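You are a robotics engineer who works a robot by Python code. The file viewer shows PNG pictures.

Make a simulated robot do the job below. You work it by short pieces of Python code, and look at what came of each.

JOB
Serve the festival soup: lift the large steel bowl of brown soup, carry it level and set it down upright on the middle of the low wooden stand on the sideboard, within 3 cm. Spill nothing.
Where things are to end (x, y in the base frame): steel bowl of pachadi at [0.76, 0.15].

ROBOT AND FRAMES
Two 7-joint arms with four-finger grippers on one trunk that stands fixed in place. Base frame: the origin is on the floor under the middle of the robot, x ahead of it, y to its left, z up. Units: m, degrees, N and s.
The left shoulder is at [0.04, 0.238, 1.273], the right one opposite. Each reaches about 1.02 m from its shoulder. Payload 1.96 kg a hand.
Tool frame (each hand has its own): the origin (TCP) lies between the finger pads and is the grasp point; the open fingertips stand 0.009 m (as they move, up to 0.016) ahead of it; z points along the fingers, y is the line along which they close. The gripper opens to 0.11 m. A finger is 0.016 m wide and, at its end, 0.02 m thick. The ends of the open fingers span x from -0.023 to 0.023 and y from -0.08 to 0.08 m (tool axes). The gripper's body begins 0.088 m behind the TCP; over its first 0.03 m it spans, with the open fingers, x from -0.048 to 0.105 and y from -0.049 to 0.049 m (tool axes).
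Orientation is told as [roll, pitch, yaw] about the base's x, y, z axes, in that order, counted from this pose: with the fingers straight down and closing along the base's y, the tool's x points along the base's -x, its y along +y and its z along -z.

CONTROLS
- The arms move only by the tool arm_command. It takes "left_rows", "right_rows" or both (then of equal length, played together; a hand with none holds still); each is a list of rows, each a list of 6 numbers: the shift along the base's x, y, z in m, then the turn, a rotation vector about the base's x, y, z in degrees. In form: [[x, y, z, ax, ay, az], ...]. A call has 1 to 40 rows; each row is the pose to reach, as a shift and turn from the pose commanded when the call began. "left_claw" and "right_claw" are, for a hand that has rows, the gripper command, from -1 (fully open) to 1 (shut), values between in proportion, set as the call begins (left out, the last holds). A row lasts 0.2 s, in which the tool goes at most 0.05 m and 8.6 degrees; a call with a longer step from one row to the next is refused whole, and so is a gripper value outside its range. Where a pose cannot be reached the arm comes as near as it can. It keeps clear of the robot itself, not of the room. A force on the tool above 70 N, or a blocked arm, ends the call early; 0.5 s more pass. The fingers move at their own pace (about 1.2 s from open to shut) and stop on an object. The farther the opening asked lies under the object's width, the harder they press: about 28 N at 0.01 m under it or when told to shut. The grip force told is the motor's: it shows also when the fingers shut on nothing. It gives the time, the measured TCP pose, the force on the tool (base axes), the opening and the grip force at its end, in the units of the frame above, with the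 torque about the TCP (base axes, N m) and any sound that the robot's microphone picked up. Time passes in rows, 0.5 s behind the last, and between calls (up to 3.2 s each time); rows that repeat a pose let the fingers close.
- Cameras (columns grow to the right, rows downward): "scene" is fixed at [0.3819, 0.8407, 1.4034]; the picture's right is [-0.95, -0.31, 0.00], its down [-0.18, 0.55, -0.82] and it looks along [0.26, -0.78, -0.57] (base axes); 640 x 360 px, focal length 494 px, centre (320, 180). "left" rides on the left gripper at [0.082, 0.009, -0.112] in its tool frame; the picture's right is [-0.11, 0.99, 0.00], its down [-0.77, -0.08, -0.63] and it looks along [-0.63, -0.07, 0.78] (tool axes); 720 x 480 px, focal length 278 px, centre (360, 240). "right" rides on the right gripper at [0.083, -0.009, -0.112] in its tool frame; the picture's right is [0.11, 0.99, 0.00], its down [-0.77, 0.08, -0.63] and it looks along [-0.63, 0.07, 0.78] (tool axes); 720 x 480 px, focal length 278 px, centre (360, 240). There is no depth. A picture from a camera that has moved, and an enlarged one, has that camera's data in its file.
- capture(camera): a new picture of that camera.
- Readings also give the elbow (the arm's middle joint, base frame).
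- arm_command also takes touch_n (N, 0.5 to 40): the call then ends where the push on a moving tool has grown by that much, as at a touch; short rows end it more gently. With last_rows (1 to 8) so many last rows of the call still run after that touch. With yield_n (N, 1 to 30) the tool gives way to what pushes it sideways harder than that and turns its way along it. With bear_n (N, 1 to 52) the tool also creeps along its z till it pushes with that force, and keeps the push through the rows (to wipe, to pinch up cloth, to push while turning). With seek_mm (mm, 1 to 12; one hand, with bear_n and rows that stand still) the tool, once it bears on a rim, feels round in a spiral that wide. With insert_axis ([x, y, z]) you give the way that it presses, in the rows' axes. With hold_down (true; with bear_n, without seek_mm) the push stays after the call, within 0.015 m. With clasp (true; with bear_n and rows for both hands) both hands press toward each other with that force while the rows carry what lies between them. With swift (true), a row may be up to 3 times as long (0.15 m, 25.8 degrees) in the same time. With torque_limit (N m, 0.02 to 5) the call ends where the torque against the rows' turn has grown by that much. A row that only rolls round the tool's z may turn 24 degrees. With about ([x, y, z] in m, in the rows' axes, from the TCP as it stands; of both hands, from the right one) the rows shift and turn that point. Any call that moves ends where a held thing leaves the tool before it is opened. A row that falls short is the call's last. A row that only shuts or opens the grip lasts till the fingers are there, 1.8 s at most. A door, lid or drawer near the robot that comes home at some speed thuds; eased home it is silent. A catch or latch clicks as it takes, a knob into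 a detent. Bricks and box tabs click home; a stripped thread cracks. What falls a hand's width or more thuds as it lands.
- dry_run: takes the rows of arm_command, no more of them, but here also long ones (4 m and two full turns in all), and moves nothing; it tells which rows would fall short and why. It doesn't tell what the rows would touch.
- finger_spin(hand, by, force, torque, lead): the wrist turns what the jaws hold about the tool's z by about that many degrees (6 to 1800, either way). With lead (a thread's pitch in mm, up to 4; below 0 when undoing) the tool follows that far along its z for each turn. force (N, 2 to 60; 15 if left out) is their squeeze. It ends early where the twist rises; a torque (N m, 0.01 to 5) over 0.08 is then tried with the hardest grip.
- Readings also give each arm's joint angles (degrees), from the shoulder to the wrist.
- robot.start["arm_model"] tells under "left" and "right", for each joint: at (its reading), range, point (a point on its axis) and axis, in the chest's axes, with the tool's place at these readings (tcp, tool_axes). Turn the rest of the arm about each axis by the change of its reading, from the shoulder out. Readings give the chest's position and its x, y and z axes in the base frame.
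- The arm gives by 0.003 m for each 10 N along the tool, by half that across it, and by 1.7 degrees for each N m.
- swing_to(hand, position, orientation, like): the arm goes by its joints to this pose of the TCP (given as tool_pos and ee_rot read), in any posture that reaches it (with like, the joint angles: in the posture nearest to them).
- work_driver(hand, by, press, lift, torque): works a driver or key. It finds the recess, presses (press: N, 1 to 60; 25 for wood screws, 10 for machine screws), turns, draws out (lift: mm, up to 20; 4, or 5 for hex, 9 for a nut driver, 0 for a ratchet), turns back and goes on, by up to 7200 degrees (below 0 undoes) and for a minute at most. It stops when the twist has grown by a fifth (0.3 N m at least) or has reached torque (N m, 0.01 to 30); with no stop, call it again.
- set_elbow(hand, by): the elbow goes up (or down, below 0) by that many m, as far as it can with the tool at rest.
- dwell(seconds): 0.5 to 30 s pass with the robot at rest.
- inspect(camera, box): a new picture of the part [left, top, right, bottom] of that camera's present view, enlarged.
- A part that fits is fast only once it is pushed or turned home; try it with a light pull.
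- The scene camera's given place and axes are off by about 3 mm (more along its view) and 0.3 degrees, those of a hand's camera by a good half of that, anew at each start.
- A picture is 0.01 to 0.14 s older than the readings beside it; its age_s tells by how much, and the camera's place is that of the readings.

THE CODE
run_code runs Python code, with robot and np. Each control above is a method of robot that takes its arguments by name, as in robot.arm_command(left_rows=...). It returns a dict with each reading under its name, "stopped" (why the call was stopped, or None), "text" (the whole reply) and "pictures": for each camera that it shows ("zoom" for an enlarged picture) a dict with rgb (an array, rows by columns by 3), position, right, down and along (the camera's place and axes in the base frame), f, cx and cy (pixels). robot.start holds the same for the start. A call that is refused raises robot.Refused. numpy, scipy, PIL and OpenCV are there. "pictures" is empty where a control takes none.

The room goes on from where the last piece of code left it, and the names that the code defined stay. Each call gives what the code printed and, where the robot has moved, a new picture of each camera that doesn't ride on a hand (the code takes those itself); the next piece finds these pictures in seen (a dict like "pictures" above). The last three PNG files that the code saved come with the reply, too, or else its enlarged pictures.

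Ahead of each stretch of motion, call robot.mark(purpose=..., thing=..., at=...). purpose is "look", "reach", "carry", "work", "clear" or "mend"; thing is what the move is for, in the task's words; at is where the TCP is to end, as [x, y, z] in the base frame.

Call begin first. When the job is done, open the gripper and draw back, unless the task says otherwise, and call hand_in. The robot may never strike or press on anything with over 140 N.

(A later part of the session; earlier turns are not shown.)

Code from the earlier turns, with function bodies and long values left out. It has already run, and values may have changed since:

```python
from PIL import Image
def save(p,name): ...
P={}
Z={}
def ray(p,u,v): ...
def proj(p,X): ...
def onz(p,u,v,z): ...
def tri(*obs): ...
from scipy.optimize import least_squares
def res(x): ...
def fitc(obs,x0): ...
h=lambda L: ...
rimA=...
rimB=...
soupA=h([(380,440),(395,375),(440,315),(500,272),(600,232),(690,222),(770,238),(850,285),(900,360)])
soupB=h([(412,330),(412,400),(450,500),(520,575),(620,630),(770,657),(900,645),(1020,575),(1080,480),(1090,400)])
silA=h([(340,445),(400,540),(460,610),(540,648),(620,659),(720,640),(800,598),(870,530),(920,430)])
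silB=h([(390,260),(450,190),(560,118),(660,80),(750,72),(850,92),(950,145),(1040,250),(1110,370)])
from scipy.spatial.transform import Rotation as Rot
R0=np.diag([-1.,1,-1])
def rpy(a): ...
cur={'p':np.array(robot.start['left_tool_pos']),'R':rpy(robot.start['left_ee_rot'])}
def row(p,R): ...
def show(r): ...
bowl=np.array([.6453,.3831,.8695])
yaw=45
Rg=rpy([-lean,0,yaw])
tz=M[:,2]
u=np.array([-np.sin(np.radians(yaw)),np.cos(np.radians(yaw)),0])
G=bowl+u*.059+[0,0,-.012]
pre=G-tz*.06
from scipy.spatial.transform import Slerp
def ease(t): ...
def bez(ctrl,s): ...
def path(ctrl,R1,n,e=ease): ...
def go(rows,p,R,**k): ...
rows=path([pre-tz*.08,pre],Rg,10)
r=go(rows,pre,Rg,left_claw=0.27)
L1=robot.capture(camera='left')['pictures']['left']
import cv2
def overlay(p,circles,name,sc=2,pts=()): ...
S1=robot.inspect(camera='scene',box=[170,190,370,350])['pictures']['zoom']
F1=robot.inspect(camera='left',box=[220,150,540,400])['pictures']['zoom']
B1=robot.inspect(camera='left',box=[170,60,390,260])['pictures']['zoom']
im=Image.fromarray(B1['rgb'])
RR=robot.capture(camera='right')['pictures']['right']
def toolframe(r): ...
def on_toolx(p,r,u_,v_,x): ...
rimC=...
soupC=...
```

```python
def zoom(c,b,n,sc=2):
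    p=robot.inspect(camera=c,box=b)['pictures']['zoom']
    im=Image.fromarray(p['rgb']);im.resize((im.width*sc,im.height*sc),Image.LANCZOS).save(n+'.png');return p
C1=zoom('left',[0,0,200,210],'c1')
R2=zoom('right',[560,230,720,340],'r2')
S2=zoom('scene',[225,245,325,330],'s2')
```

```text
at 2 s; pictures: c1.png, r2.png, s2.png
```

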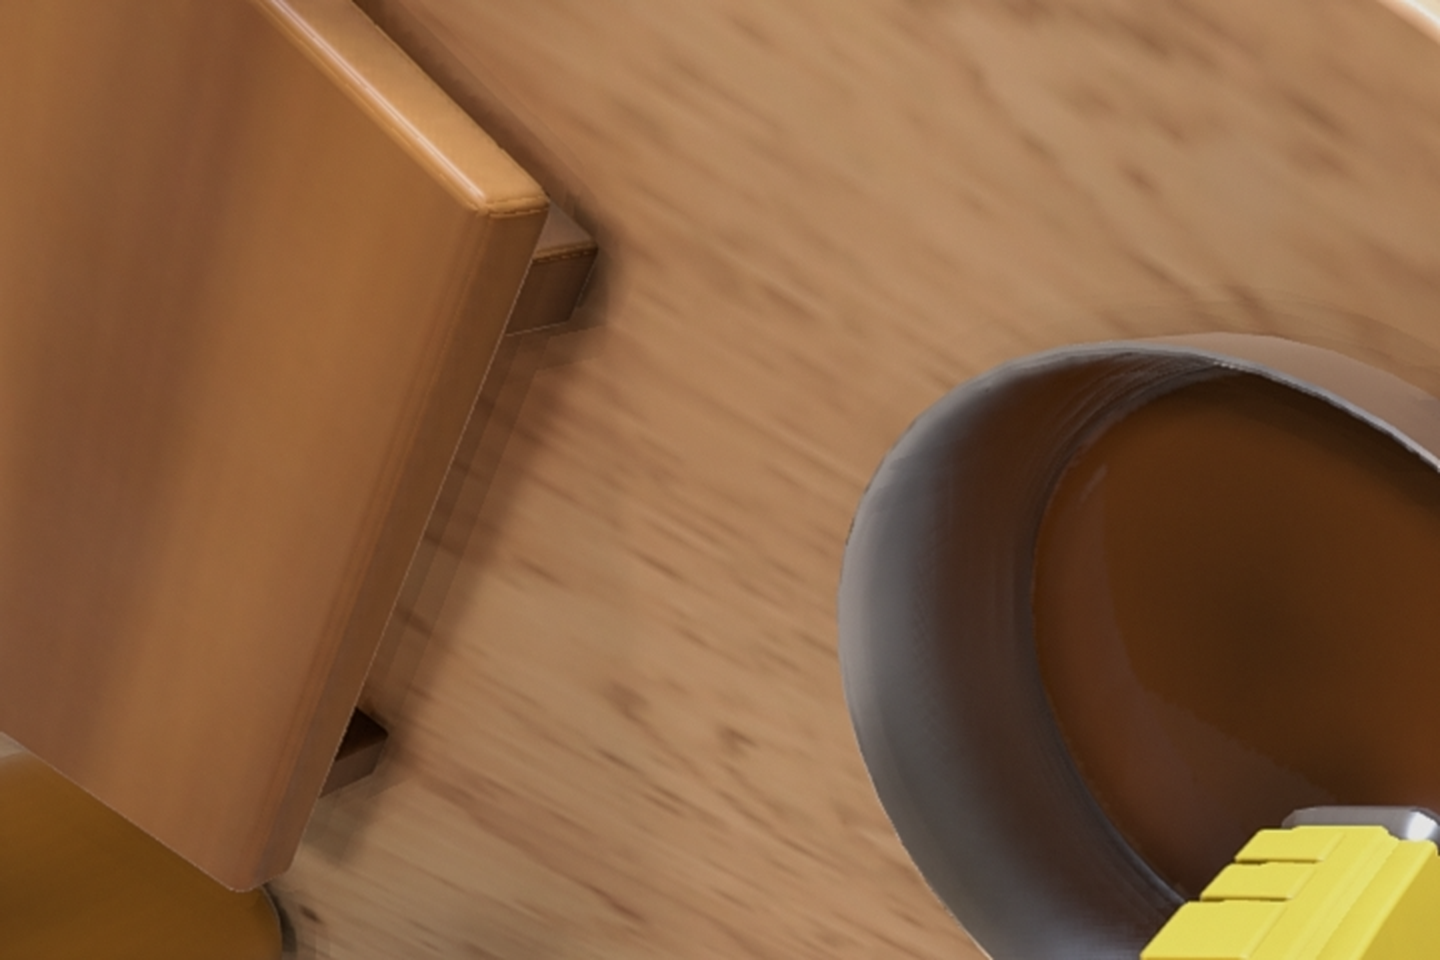

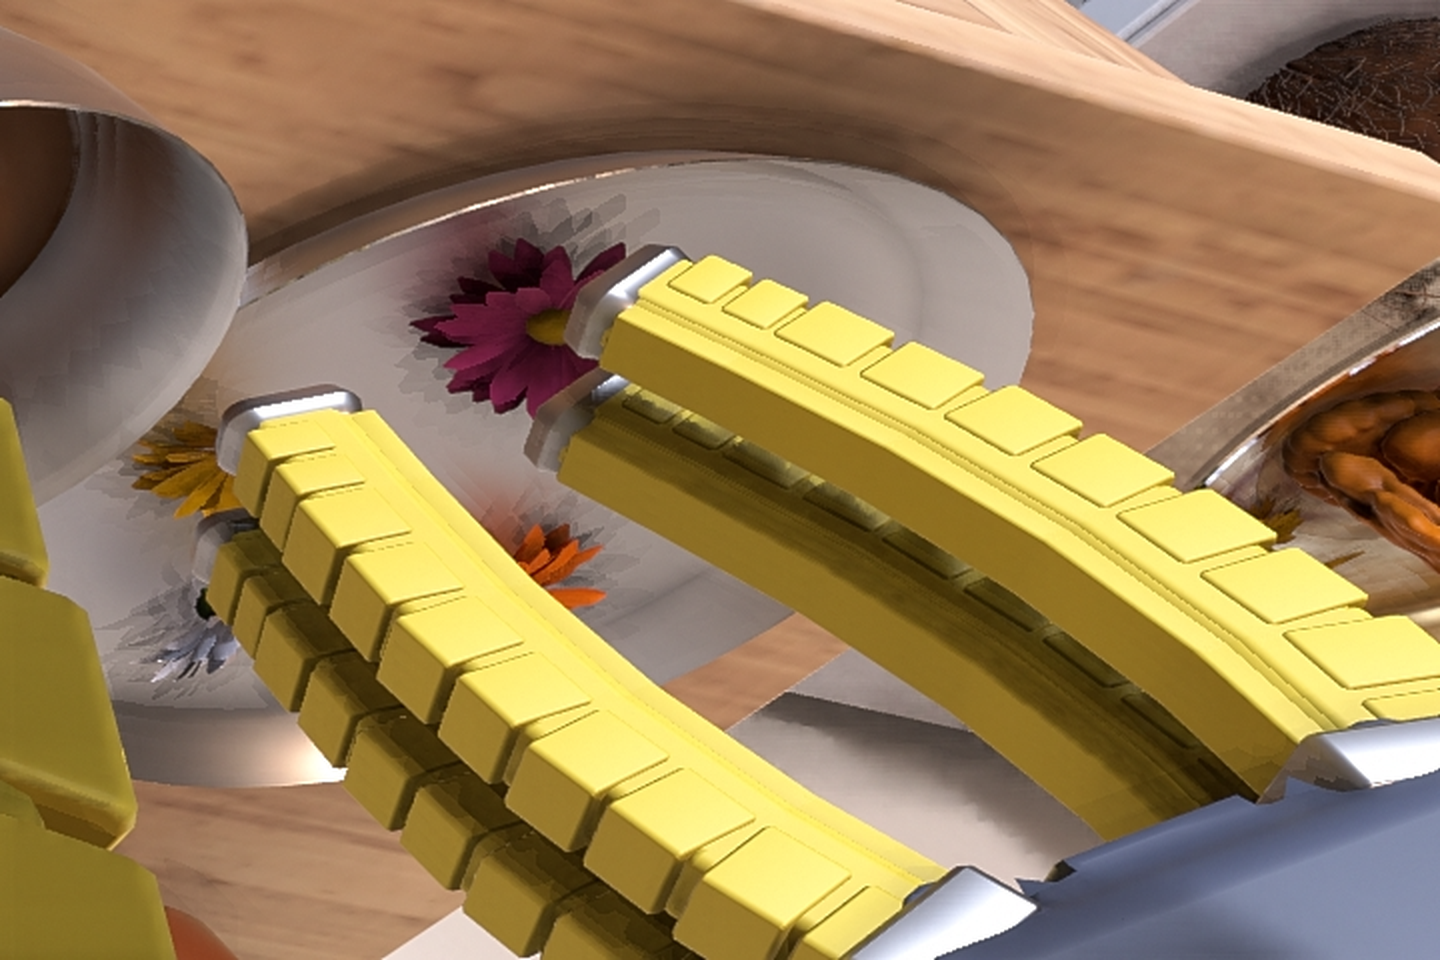

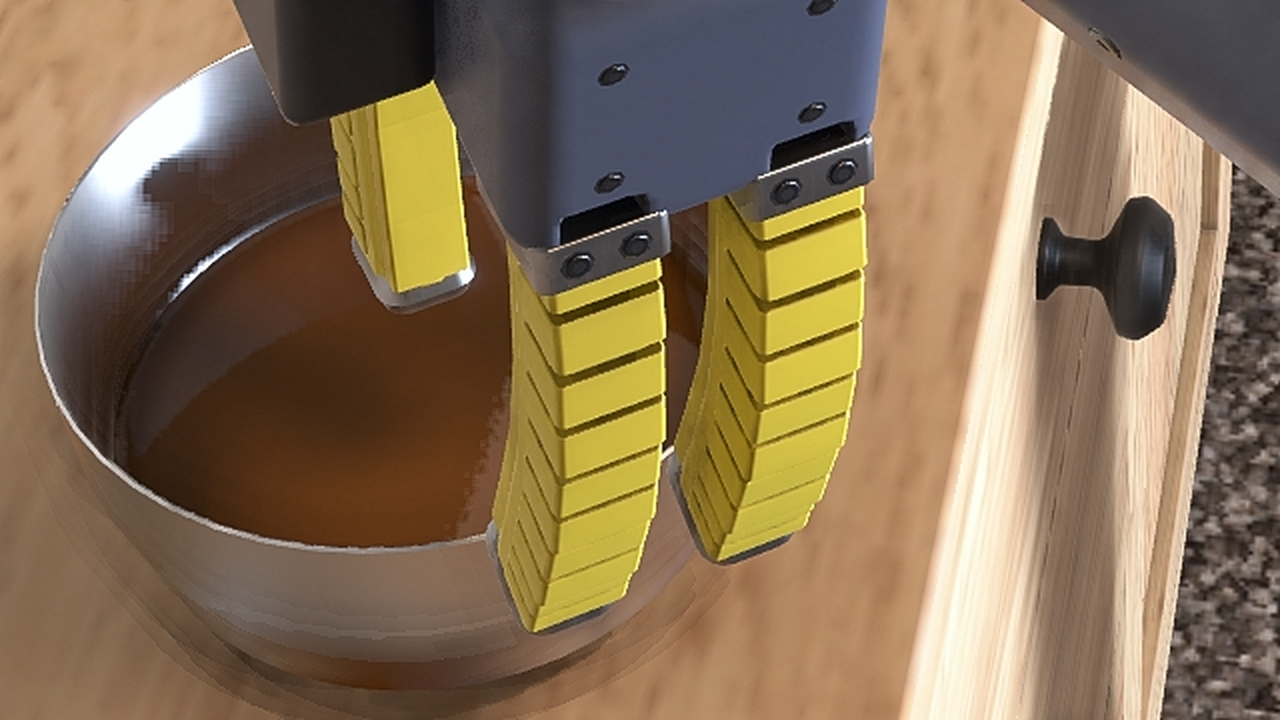

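```python
r1=r
def corr(p,e):
    # e: offset (3) and rotation (3) in the camera's own axes
    Cm=np.stack([p['right'],p['down'],p['along']],1)
    C2=Cm@Rot.from_rotvec(e[3:]).as_matrix()
    q=dict(p);q['position']=np.array(p['position'])+Cm@e[:3];q['right'],q['down'],q['along']=C2.T
    return q
t1,M1=toolframe(r1)
rimR=h([(10,102),(100,112),(180,145),(230,200),(247,260),(232,330),(180,405),(100,470)])
circ=[('s',Z['a'],rimA,0),('l',Z['b'],rimB,0),('l',B1,rimC,0),('r',R2,rimR,0),('s',Z['a'],soupA,1),('l',Z['b'],soupB,1),('l',B1,soupC,1)]
pts={'A':[('s',Z['ss'],256,55),('r',Z['rs'],103,337),('l',Z['ls'],199,384)],
 'B':[('s',Z['ss'],541,152),('r',Z['rs'],381,53),('l',Z['ls'],182,66)],
 'C':[('s',Z['ss'],403,292),('r',Z['rs'],605,221),('l',C1,483/2,210/2)],
 'D':[('s',Z['ss'],99,171),('r',Z['rs'],314,444),('l',C1,232/2,890/2)],
 'foot':[('s',Z['ss'],381,321),('l',C1,299,123)],
 'spoon':[('s',S1,114/2,681/2),('l',Z['b'],1212/2,862/2),('l',F1,547/2,460/2)]}
fing=[('l',F1,803,97,.023,1),('l',F1,805,178,.007,1),('l',F1,806,298,-.007,1),('l',F1,808,362,-.023,1),
('l',F1,465,133,.023,-1),('l',F1,486,213,.007,-1),('l',F1,512,322,-.007,-1),('l',F1,527,378,-.023,-1),
('r',R2,617,320,.023,1),('r',R2,600,362,.007,1),('r',R2,573,435,-.007,1),('r',R2,557,478,-.023,1),('r',R2,378,411,.023,-1),
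('s',S2,395,292,-.023,-1),('s',S2,470,266,-.007,-1)]
names=list(pts)
def unpack(x): return {'s':x[0:6],'l':x[6:12],'r':x[12:18]},x[18:24],x[24:26],x[26:].reshape(-1,3)
def resid(x):
    E,b,fg,X=unpack(x);out=[]
    out+=list(E['s']/np.r_[.003,.003,.005,[np.radians(.3)]*3])
    for k in 'lr': out+=list(E[k]/np.r_[[.0018]*3,[np.radians(.2)]*3])
    for k,p,pp,w in circ:
        q=corr(p,E[k])
        for u_,v_ in pp:
            Y=onz(q,u_,v_,b[2+2*w]);out.append((np.hypot(Y[0]-b[0],Y[1]-b[1])-b[3+2*w])/(.0008 if w==0 else .0015))
    for n,Y in zip(names,X):
        for k,p,u_,v_ in pts[n]:
            q=corr(p,E[k]);d=np.linalg.norm(Y-q['position'])
            out+=list((proj(q,Y)-[u_,v_])*d/q['f']/.001)
    for k,p,u_,v_,xx,sg in fing:
        q=corr(p,E[k]);Y=t1+M1@np.array([xx,sg*fg[0],fg[1]]);d=np.linalg.norm(Y-q['position'])
        out+=list((proj(q,Y)-[u_/2,v_/2])*d/q['f']/.001)
    return np.array(out)
x0=np.r_[np.zeros(18),.645,.383,.869,.064,.833,.055,.02,.002,np.concatenate([tri(*[o[1:] for o in pts[n]])[0] for n in names])]
s=least_squares(resid,x0,x_scale=.001);E,b,fg,X=unpack(s.x)
np.set_printoptions(precision=4,suppress=True,linewidth=150)
print(E,b,fg,dict(zip(names,X)),X[:4].mean(0),sep='\n');print(np.round(s.fun,1))
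print(np.sqrt(np.diag(np.linalg.inv(s.jac.T@s.jac)))[18:26])
silC=h([(680,62),(780,80),(880,125),(970,195),(1050,295),(1110,410),(1135,520)])
for z in np.arange(.795,.872,.005):
    print(round(z,3),[round(min(float(np.hypot(*(onz(corr(p,E[k]),u_,v_,z)[:2]-b[:2]))) for u_,v_ in pp),4) for k,p,pp in(('s',Z['a'],silA),('l',Z['b'],silB),('l',B1,silC))])
```

```text
{'s': array([-0.0006,  0.0004, -0.0037, -0.0017, -0.0055,  0.0017]), 'l': array([-0.0015, -0.0007, -0.0014, -0.0018,  0.0021, -0.0008]), 'r': array([-0.0002, -0.0014,  0.0005,  0.0013, -0.0012,  0.001 ])}
[0.6516 0.3822 0.8629 0.0659 0.8256 0.0564]
[0.0212 0.0077]
{'A': array([0.8524, 0.0527, 0.8338]), 'B': array([0.6396, 0.0969, 0.8335]), 'C': array([0.6693, 0.2415, 0.8333]), 'D': array([0.8817, 0.1972, 0.8346]), 'foot': array([0.6869, 0.2339, 0.8005]), 'spoon': array([0.7576, 0.4924, 0.801 ])}
[0.7608 0.1471 0.8338]
[-0.2  0.1 -0.7 -0.3 -1.1  0.3 -0.8 -0.4 -0.8 -0.5  0.6 -0.2 -0.1 -0.8  0.3  0.4 -0.4  0.3 -0.3  0.  -0.6 -0.4  0.5  0.2 -0.4 -0.6  0.5  0.1 -0.8
 -0.1  0.2  0.2 -0.1 -0.1  0.1 -0.2  0.2  0.5 -0.  -0.2  0.3  0.3  0.6 -0.6 -0.7  0.1 -0.1 -0.3  0.5  1.  -0.8  0.1  0.1 -0.4  0.4 -0.2  0.2  0.2
  0.1  0.1 -0.2  0.1  0.1 -0.2 -0.1  0.1 -0.1  0.   1.1  0.3  0.8 -0.2 -0.2 -0.7  0.6  0.  -0.5 -0.9 -0.2  0.5  0.7 -0.5 -0.5 -0.1 -0.2 -0.5 -0.1
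  0.5  0.1 -0.4 -0.3 -0.   0.2  0.5  0.3 -0.3 -1.  -0.   0.1  0.  -0.3 -0.  -0.1  0.3  0.4  0.4  0.1 -0.2  0.5 -0.4  0.5  0.4 -0.1  0.2  0.2 -0.4
 -0.2  0.3 -0.3  0.1  0.1 -0.  -0.1 -0.1 -0.6  0.   0.2 -0.1 -0.  -0.2  0.4 -0.4 -0.2  0.5  0.4 -0.1  0.2  0.5 -0.3  0.2  0.1  0.2 -0.1  0.2  0.
  0.   0.2 -1.5  0.1  2.7  0.1 -2.  -0.1  1.4 -0.4 -1.9  0.2  1.9 -0.7 -1.7 -0.1  2.4  0.7 -2.4 -0.9  2.9  0.8 -1.5 -0.6  2.5 -0.8 -1.8 -1.2  0.8
  2.1 -0.3]
[0.0005 0.0005 0.0014 0.0002 0.0016 0.0006 0.0003 0.0013]
0.795 [0.0394, 0.0446, 0.046]
0.8 [0.0433, 0.0473, 0.0479]
0.805 [0.0473, 0.0498, 0.0498]
0.81 [0.0509, 0.0519, 0.0517]
0.815 [0.0543, 0.0533, 0.0536]
0.82 [0.0562, 0.0548, 0.0555]
0.825 [0.0574, 0.0565, 0.0575]
0.83 [0.059, 0.0582, 0.0594]
0.835 [0.0608, 0.0601, 0.0614]
0.84 [0.0629, 0.0616, 0.0633]
0.845 [0.0632, 0.0626, 0.0647]
0.85 [0.0638, 0.0638, 0.0658]
0.855 [0.0648, 0.0651, 0.0671]
0.86 [0.0661, 0.0663, 0.0684]
0.865 [0.0676, 0.0676, 0.0698]
0.87 [0.0695, 0.069, 0.0713]
at 2 s; pictures: none, as the robot has not moved
```

```python
bowl=b[:3].copy();Rrim=b[3]
lean=37;Rg=rpy([-lean,0,yaw]);M=Rg.as_matrix()@R0;tz=M[:,2]
wall=u*np.sin(np.radians(13))+np.array([0,0,np.cos(np.radians(13))])
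Q=np.r_[bowl[:2],.8367]+u*.0574
G=Q-.007*tz
goal=np.array([.7605,.1485]);dxy=np.r_[goal-bowl[:2],0]
Gd=G+dxy+[0,0,.0335]
print(G,Gd)
print(robot.dry_run(left_rows=[row(G+wall*.045,Rg),row(G,Rg),row(G+[0,0,.06],Rg),row(Gd+[0,0,.027],Rg),row(Gd,Rg),row(Gd+wall*.06,Rg)])['text'])
n=12;p0=cur['p'];sl=Slerp([0,1],Rot.concatenate([cur['R'],Rg]))
rows=[]
for i in range(1,n+1):
    f=ease(i/n);fr=ease(min(1,i/6))
    rows.append(row(bez([p0,G+wall*.055,G+wall*.03,G],f),sl(fr)))
print(np.array(rows))
```

```text
[0.608  0.4258 0.8423] [0.7169 0.1921 0.8758]
every row is in reach
[[  0.0003   0.      -0.0012  -1.3095  -1.3095   0.    ]
 [  0.001    0.0001  -0.0046  -4.5831  -4.5831   0.    ]
 [  0.0021   0.0001  -0.0098  -8.8388  -8.8388   0.    ]
 [  0.0034  -0.0002  -0.0166 -13.0946 -13.0946   0.    ]
 [  0.0049  -0.0008  -0.0247 -16.3682 -16.3682   0.    ]
 [  0.0065  -0.0018  -0.0336 -17.6777 -17.6777   0.    ]
 [  0.0082  -0.003   -0.0429 -17.6777 -17.6777   0.    ]
 [  0.0097  -0.0044  -0.0521 -17.6777 -17.6777   0.    ]
 [  0.0111  -0.0057  -0.0606 -17.6777 -17.6777   0.    ]
 [  0.0122  -0.0068  -0.0675 -17.6777 -17.6777   0.    ]
 [  0.013   -0.0076  -0.0722 -17.6777 -17.6777   0.    ]
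 [  0.0133  -0.0078  -0.0739 -17.6777 -17.6777   0.    ]]
at 2 s; pictures: scene
```

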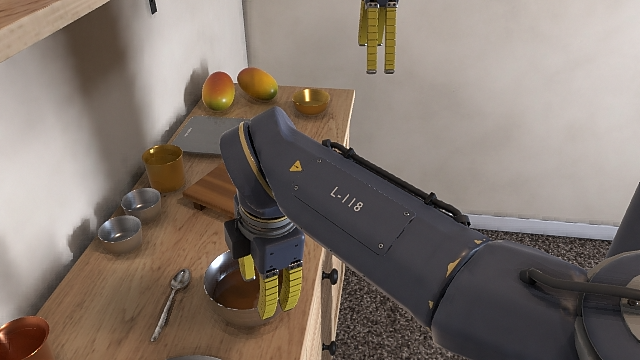

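```python
robot.mark(purpose='reach',thing='steel bowl of soup',at=[float(v) for v in G])
r=go(rows,G,Rg,left_claw=0.49)
L2=corr(robot.capture(camera='left')['pictures']['left'],E['l'])
overlay(L2,[(bowl,Rrim),([*bowl[:2],b[4]],b[5])],'l2.png',pts=[Q])
S3=zoom('scene',[180,220,340,350],'s3')
```

```text
{'stopped': None, 'time_s': 5.0, 'left_tool_pos': [0.6086, 0.4252, 0.8429], 'left_ee_rot': [-36.8, 0.0, 44.9], 'left_wrist_force': [-0.4, 0.3, 0.1], 'left_torque': [-0.01, 0.0, 0.02], 'left_gripper_width': 0.0295, 'left_gripper_force': 4.1, 'left_joint angles': [34.4, 61.9, -48.3, 90.4, 100.6, -55.7, 72.2], 'left_elbow': [0.1874, 0.6183, 1.0945], "left joints allow a turn about the tool's z of": [240.0, -100.0]}
at 5 s; pictures: scene, l2.png, s3.png
```

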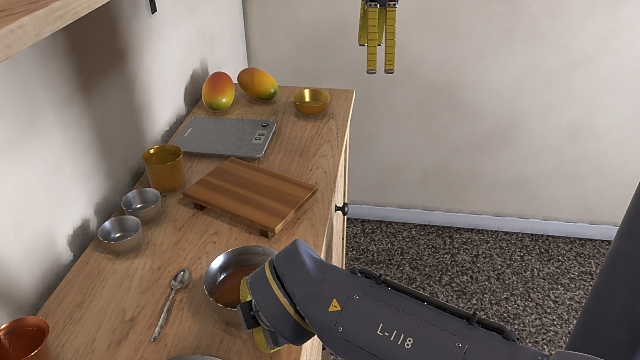

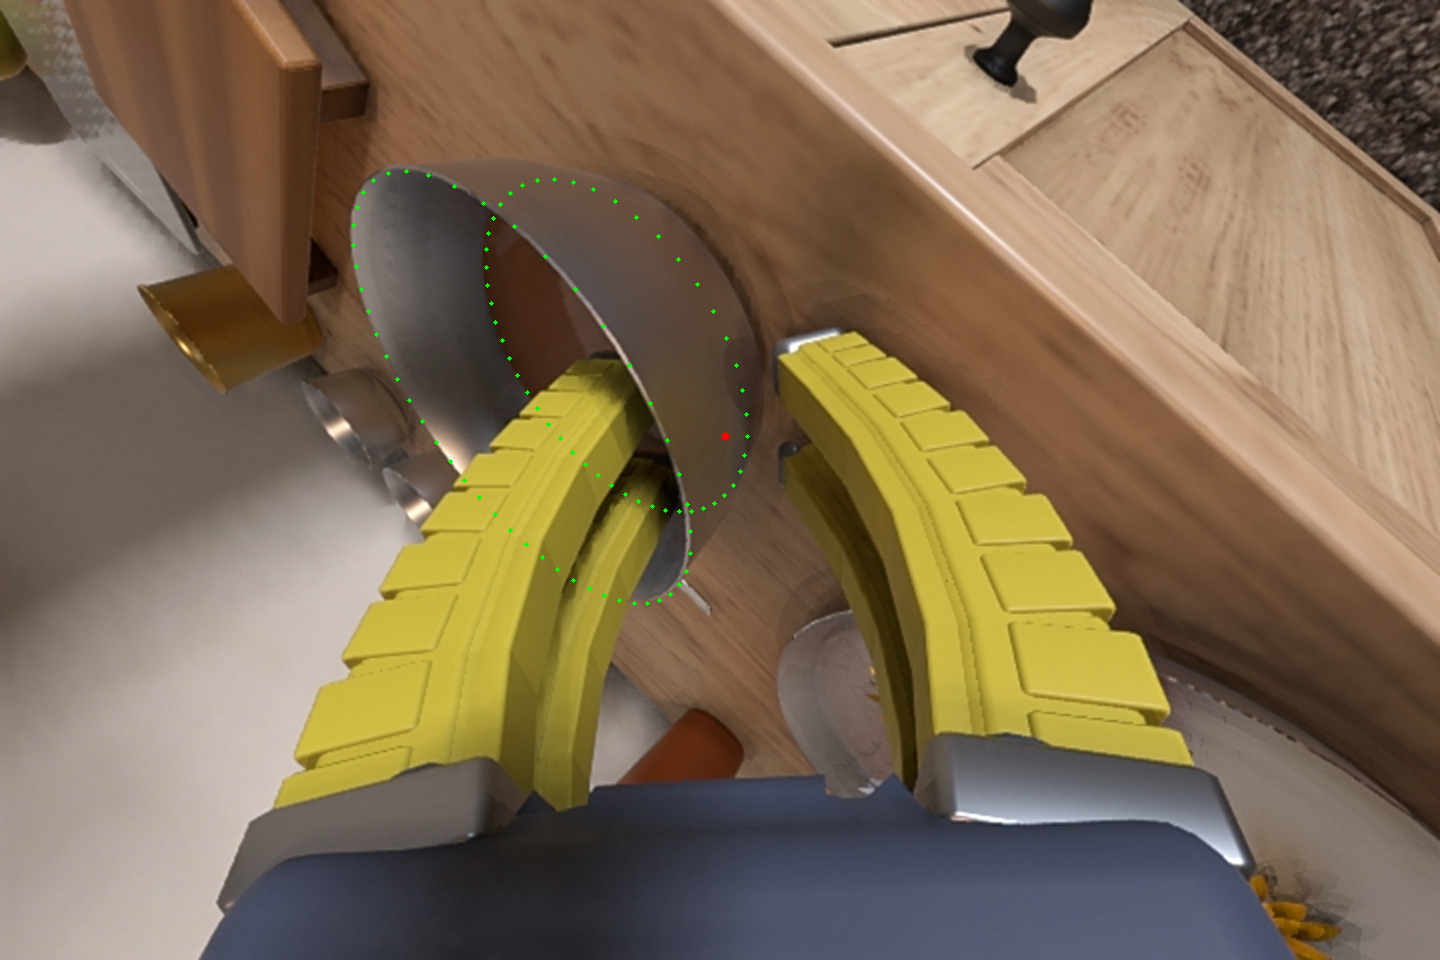

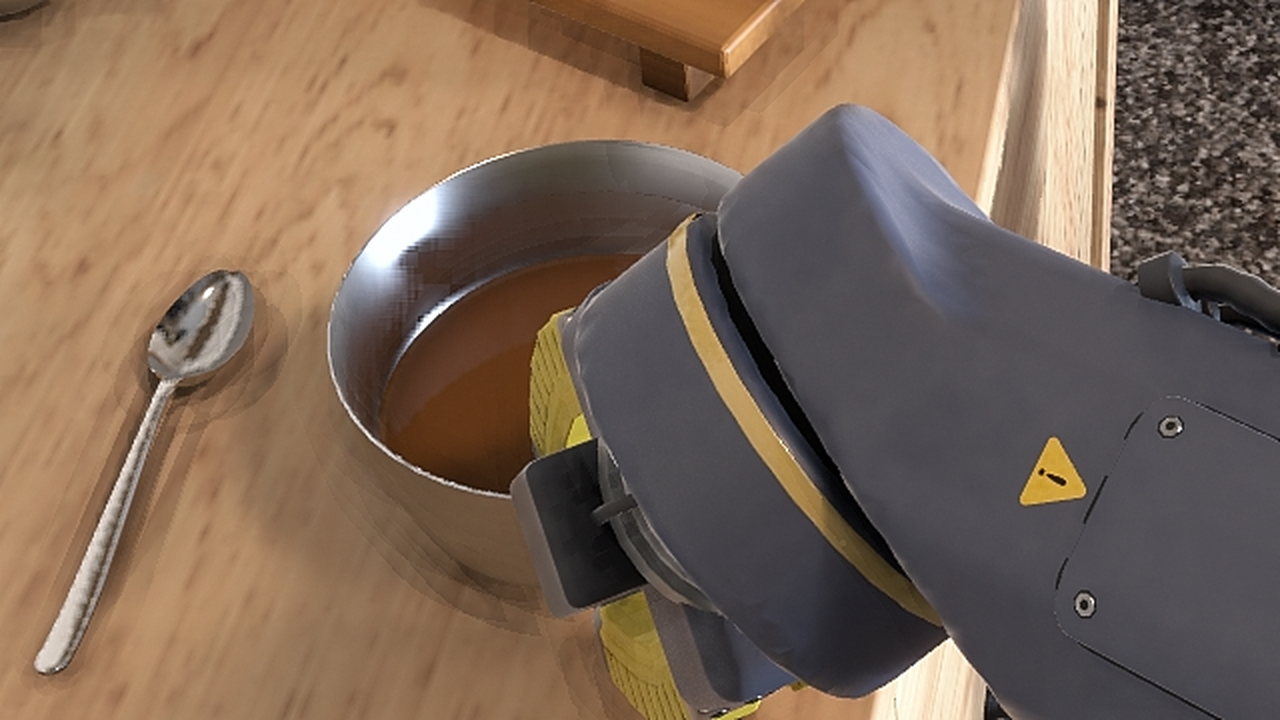

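```python
r=go([[0]*6],G,Rg,left_claw=1.0)
L3=corr(robot.capture(camera='left')['pictures']['left'],E['l'])
overlay(L3,[(bowl,Rrim),([*bowl[:2],b[4]],b[5])],'l3.png',pts=[Q])
S4=corr(robot.inspect(camera='scene',box=[180,220,340,350])['pictures']['zoom'],E['s']);overlay(S4,[(bowl,Rrim),([*bowl[:2],b[4]],b[5])],'s4.png')
```

```text
{'stopped': None, 'time_s': 6.2, 'left_tool_pos': [0.6092, 0.4271, 0.8425], 'left_ee_rot': [-36.5, 0.1, 45.0], 'left_wrist_force': [0.4, 0.0, -0.1], 'left_mean force': [0.04, 0.02, -0.01], 'left_torque': [0.14, 0.05, -0.02], 'left_gripper_width': 0.0039, 'left_gripper_force': 26.2, 'left_joint angles': [34.6, 61.8, -48.5, 90.4, 100.4, -56.0, 72.6], 'left_elbow': [0.1892, 0.6175, 1.0971], "left joints allow a turn about the tool's z of": [240.0, -100.0]}
at 6 s; pictures: scene, l3.png, s4.png
```

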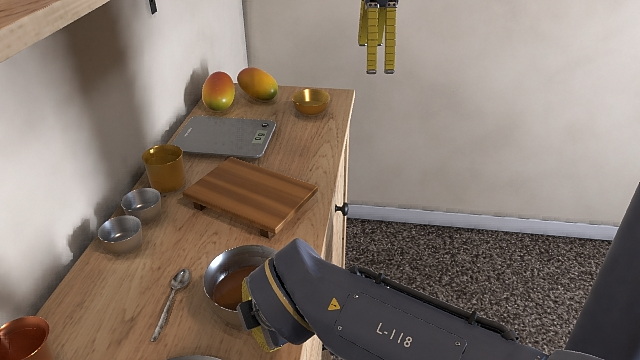

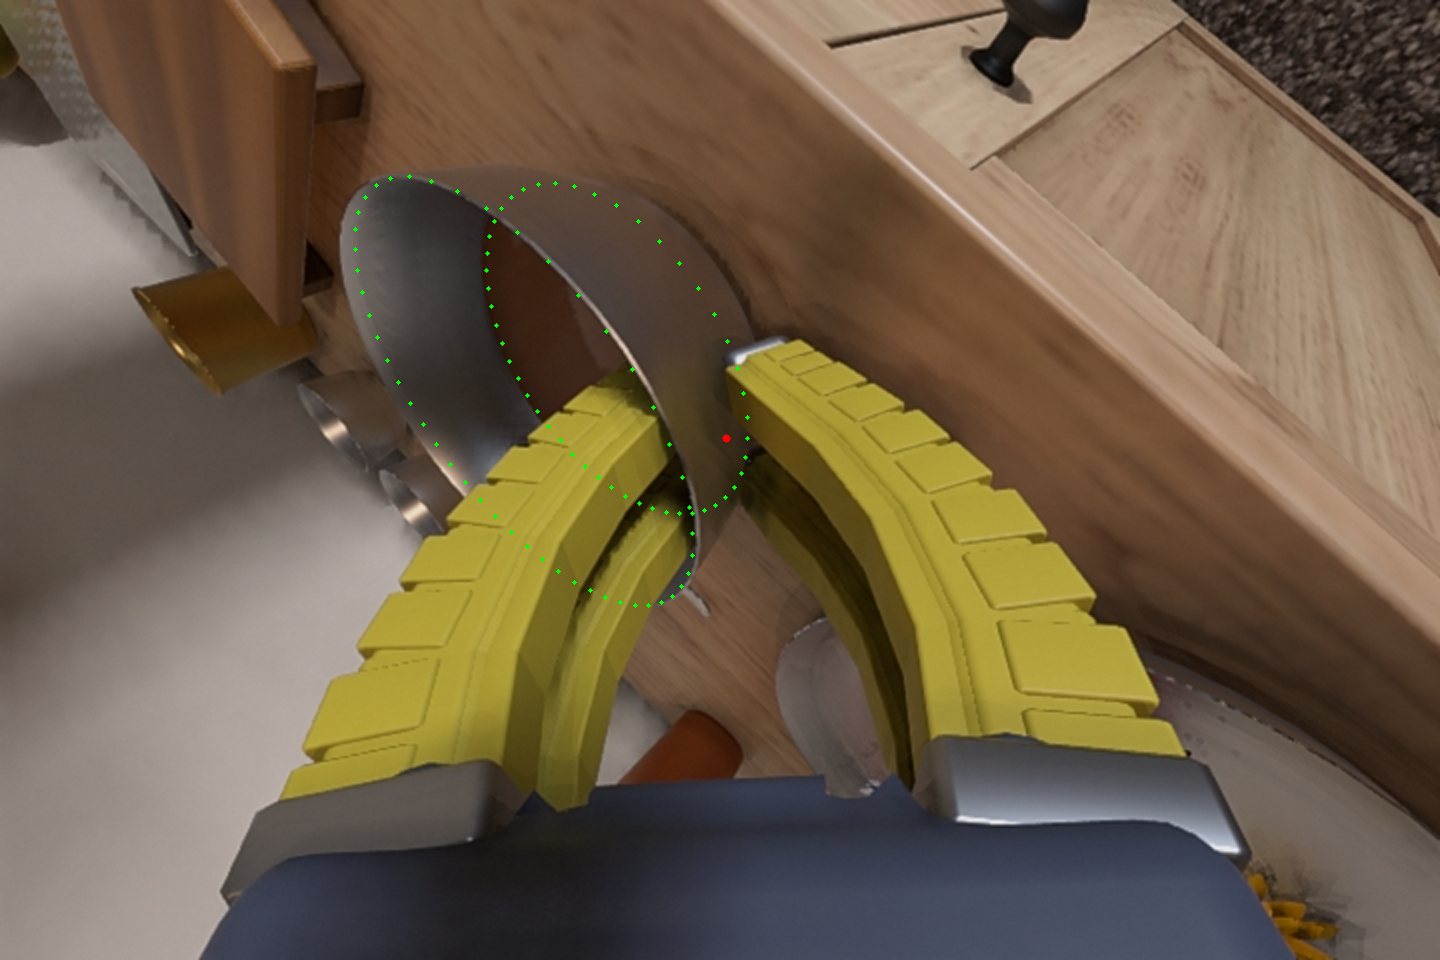

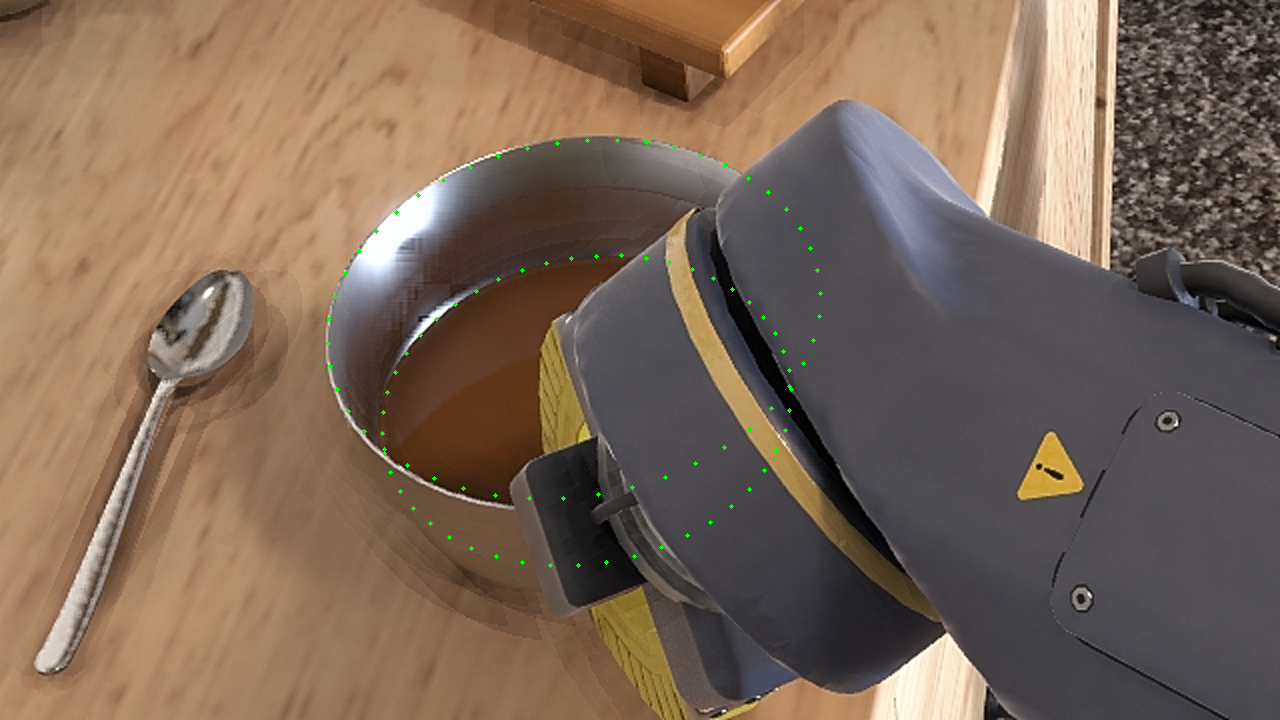

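```python
robot.mark(purpose='carry',thing='steel bowl of soup',at=[float(v) for v in Gd])
p=G+[0,0,.02]
r=go(path([p],Rg,5),p,Rg)
L4=corr(zoom('left',[150,60,420,320],'l4'),E['l'])
S5=corr(zoom('scene',[180,210,340,340],'s5'),E['s'])
```

```text
{'stopped': None, 'time_s': 7.6, 'left_tool_pos': [0.6091, 0.4256, 0.8639], 'left_ee_rot': [-37.2, -0.2, 44.8], 'left_wrist_force': [0.6, 0.5, 0.7], 'left_torque': [0.01, 0.01, 0.02], 'left_gripper_width': 0.0982, 'left_gripper_force': 0.6, 'left_joint angles': [35.3, 63.2, -48.1, 92.4, 101.0, -56.5, 74.0], 'left_elbow': [0.1864, 0.6212, 1.1078], "left joints allow a turn about the tool's z of": [250.0, -100.0]}
at 8 s; pictures: scene, l4.png, s5.png
```

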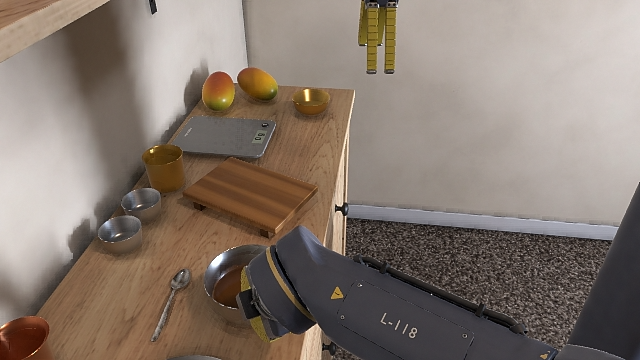

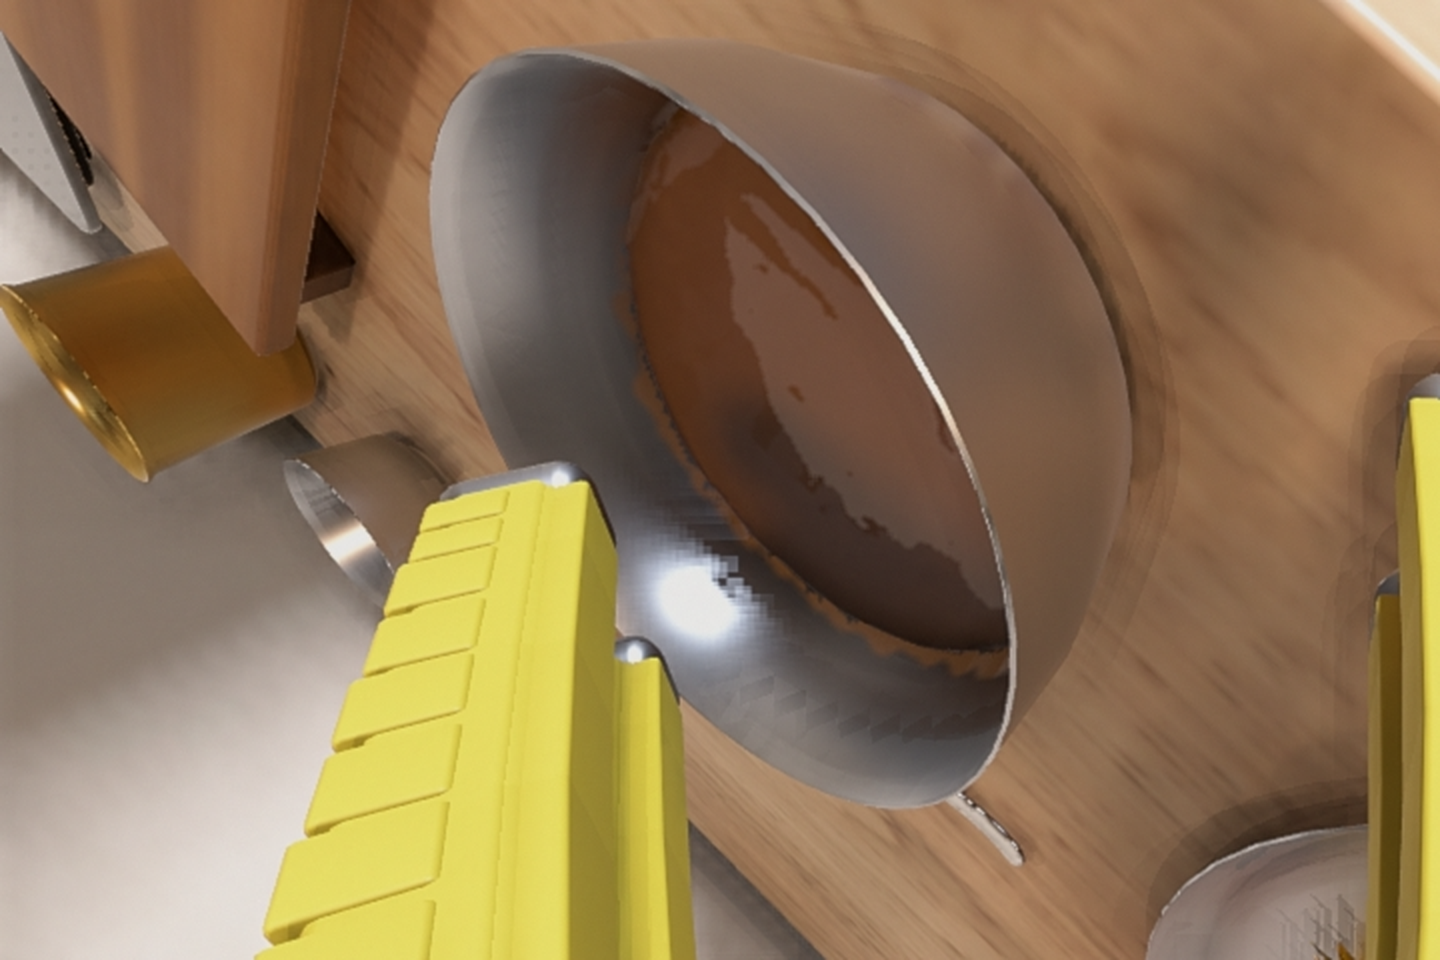

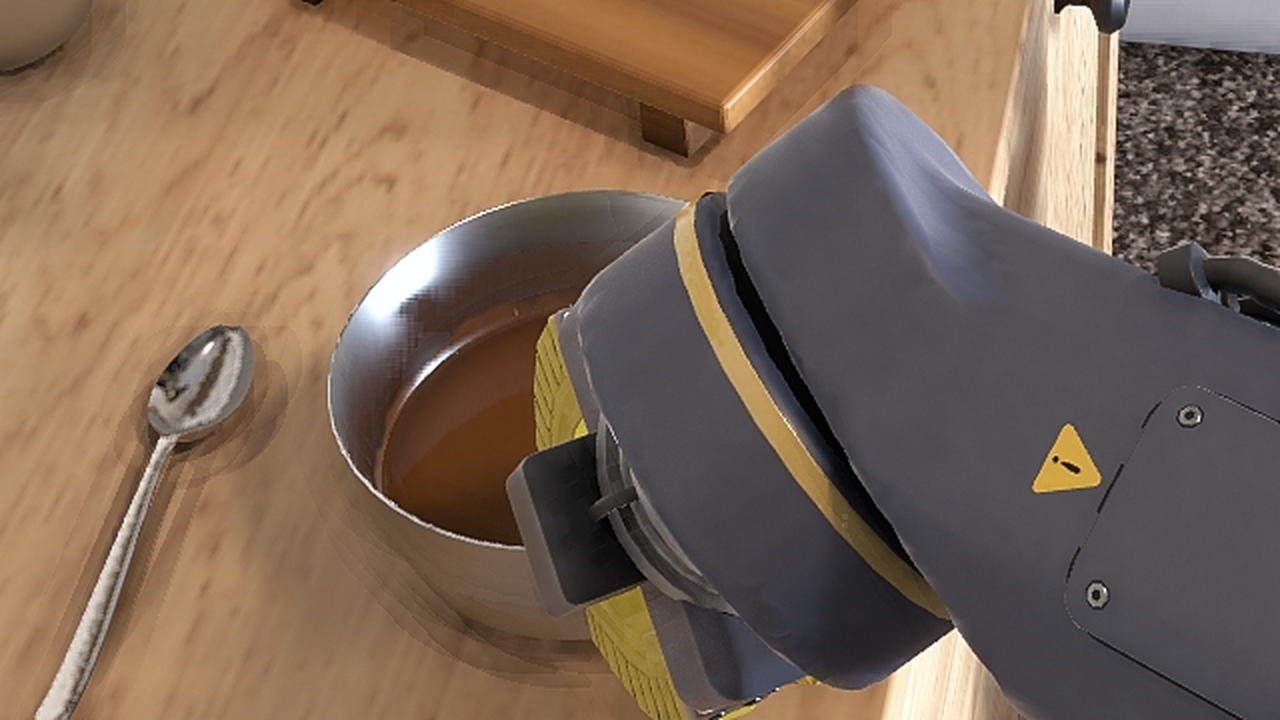

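```python
print(r['text']); print(r.keys())
c=robot.capture(camera='left');print(c['text'])
L5=corr(c['pictures']['left'],E['l'])
overlay(L5,[(bowl,Rrim),([*bowl[:2],b[4]],b[5])],'l5.png',pts=[Q])
S6=corr(robot.inspect(camera='scene',box=[180,220,340,350])['pictures']['zoom'],E['s']);overlay(S6,[(bowl,Rrim),([*bowl[:2],b[4]],b[5])],'s6.png')
R3=zoom('right',[480,200,660,330],'r3')
```

```text
time_s: 7.6
left_tool_pos: [0.6091, 0.4256, 0.8639]
left_ee_rot: [-37.2, -0.2, 44.8]
left_wrist_force: [0.6, 0.5, 0.7]
left_torque: [0.01, 0.01, 0.02]
left_gripper_width: 0.0982
left_gripper_force: 0.6
left_joint angles: [35.3, 63.2, -48.1, 92.4, 101.0, -56.5, 74.0]
left_elbow: [0.1864, 0.6212, 1.1078]
right_tool_pos: [0.5612, -0.0009, 1.0806]
right_ee_rot: [-0.1, -0.1, 20.6]
right_wrist_force: [-0.6, 1.2, 0.0]
right_torque: [0.0, -0.01, -0.04]
right_gripper_width: 0.1102
right_gripper_force: 0.1
right_joint angles: [90.7, 16.6, -85.7, 97.2, 129.7, -115.8, 98.6]
right_elbow: [0.473, -0.3354, 1.2811]
left joints allow a turn about the tool's z of: [250.0, -100.0]
chest position: [-0.0012, 0.0003, 1.2723]
chest axes: [[1.0, 0.0, 0.0], [0.0, 1.0, 0.0001], [0.0, -0.0001, 1.0]]
dict_keys(['stopped', 'text', 'time_s', 'left_tool_pos', 'left_ee_rot', 'left_wrist_force', 'left_torque', 'left_gripper_width', 'left_gripper_force', 'left_joint angles', 'left_elbow', 'right_tool_pos', 'right_ee_rot', 'right_wrist_force', 'right_torque', 'right_gripper_width', 'right_gripper_force', 'right_joint angles', 'right_elbow', "left joints allow a turn about the tool's z of", 'chest position', 'chest axes', 'pictures'])
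taken
at 8 s; pictures: l5.png, s6.png, r3.png
```

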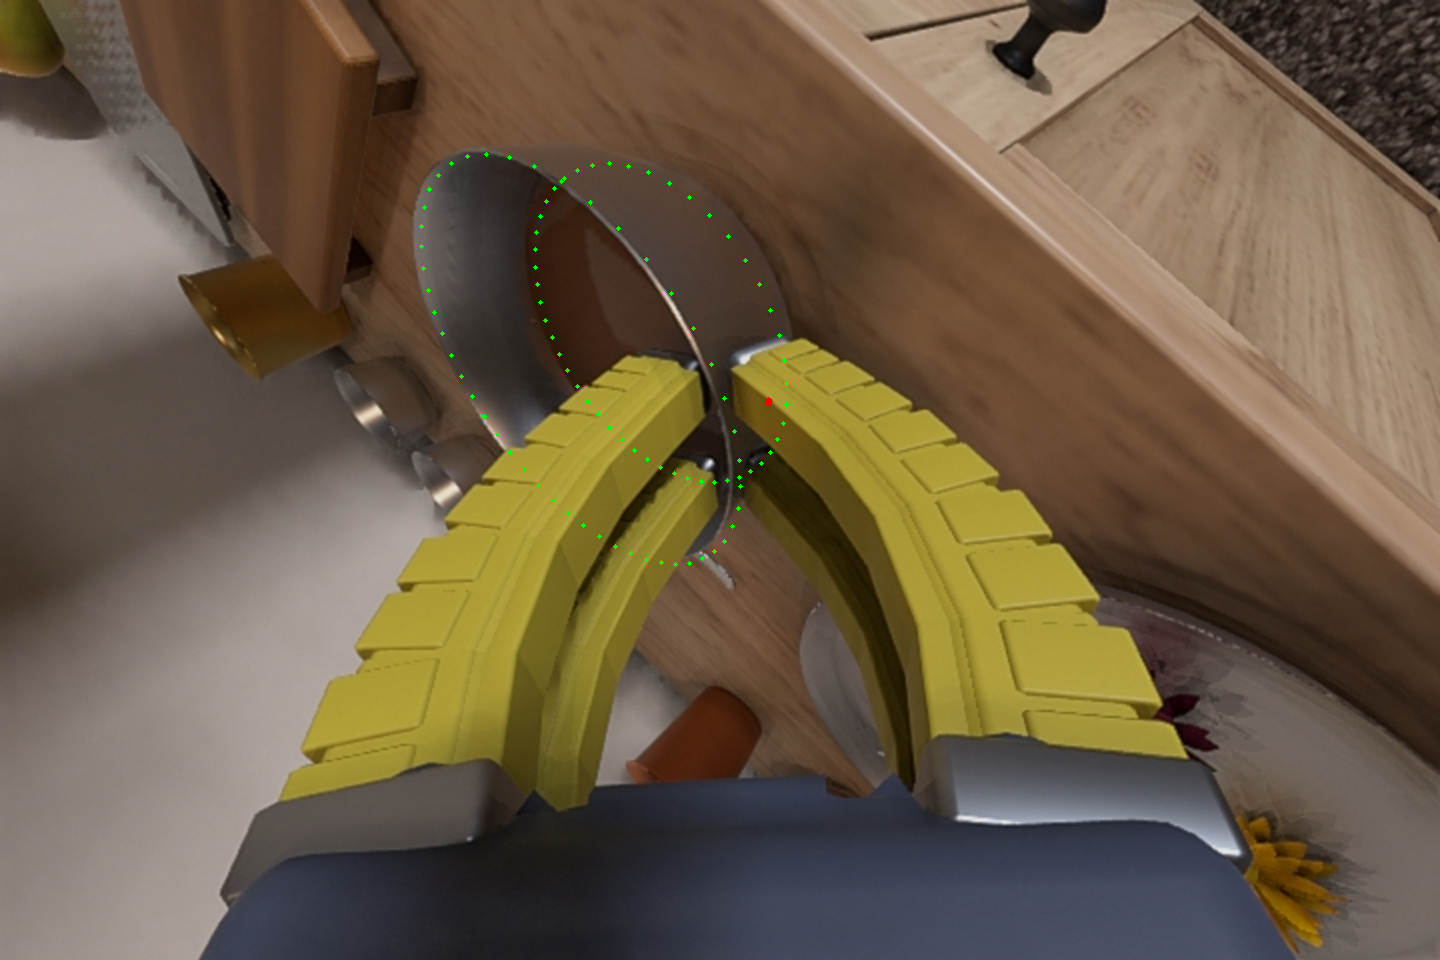

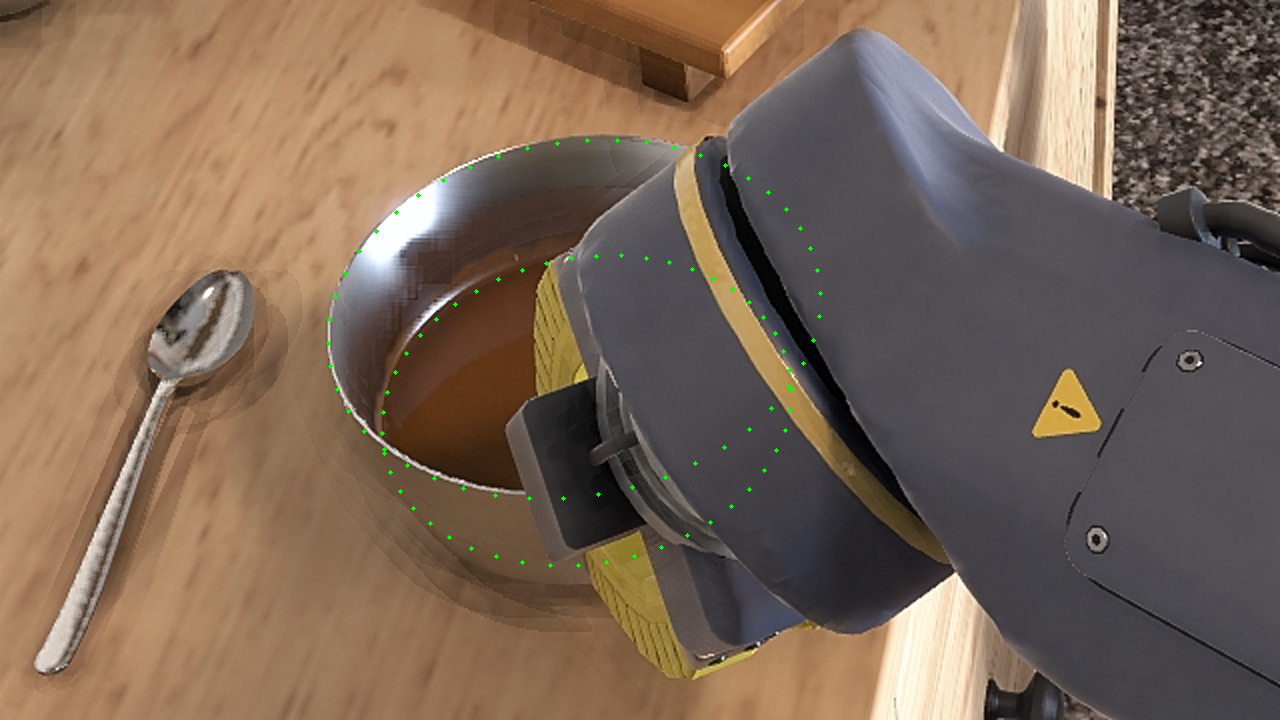

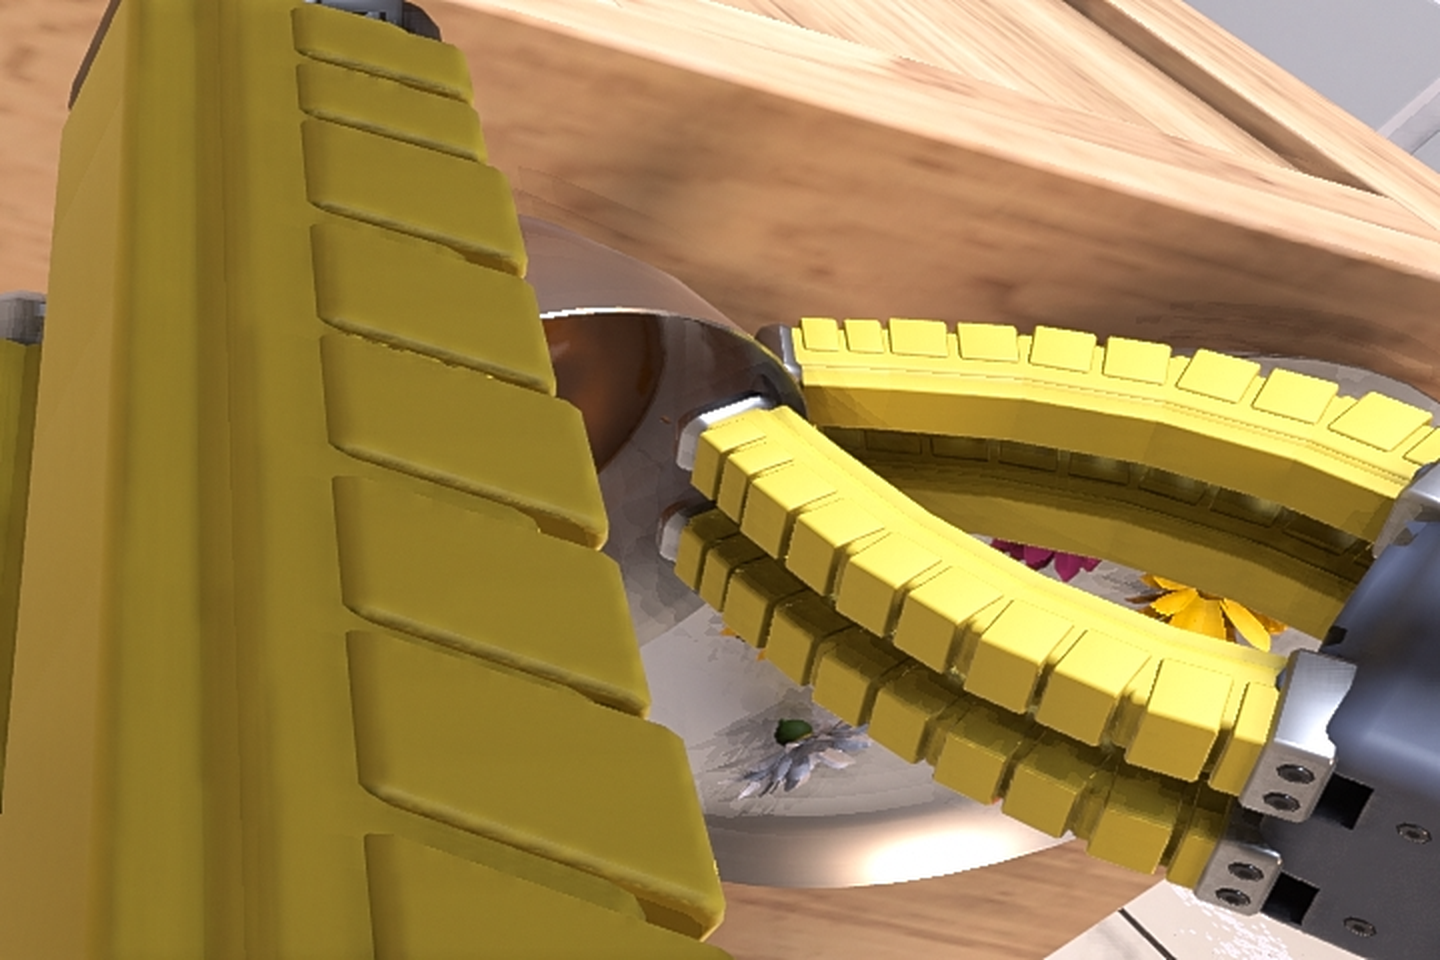

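```python
L6=corr(zoom('left',[190,60,420,300],'l6'),E['l'])
```

```text
at 8 s; pictures: l6.png
```

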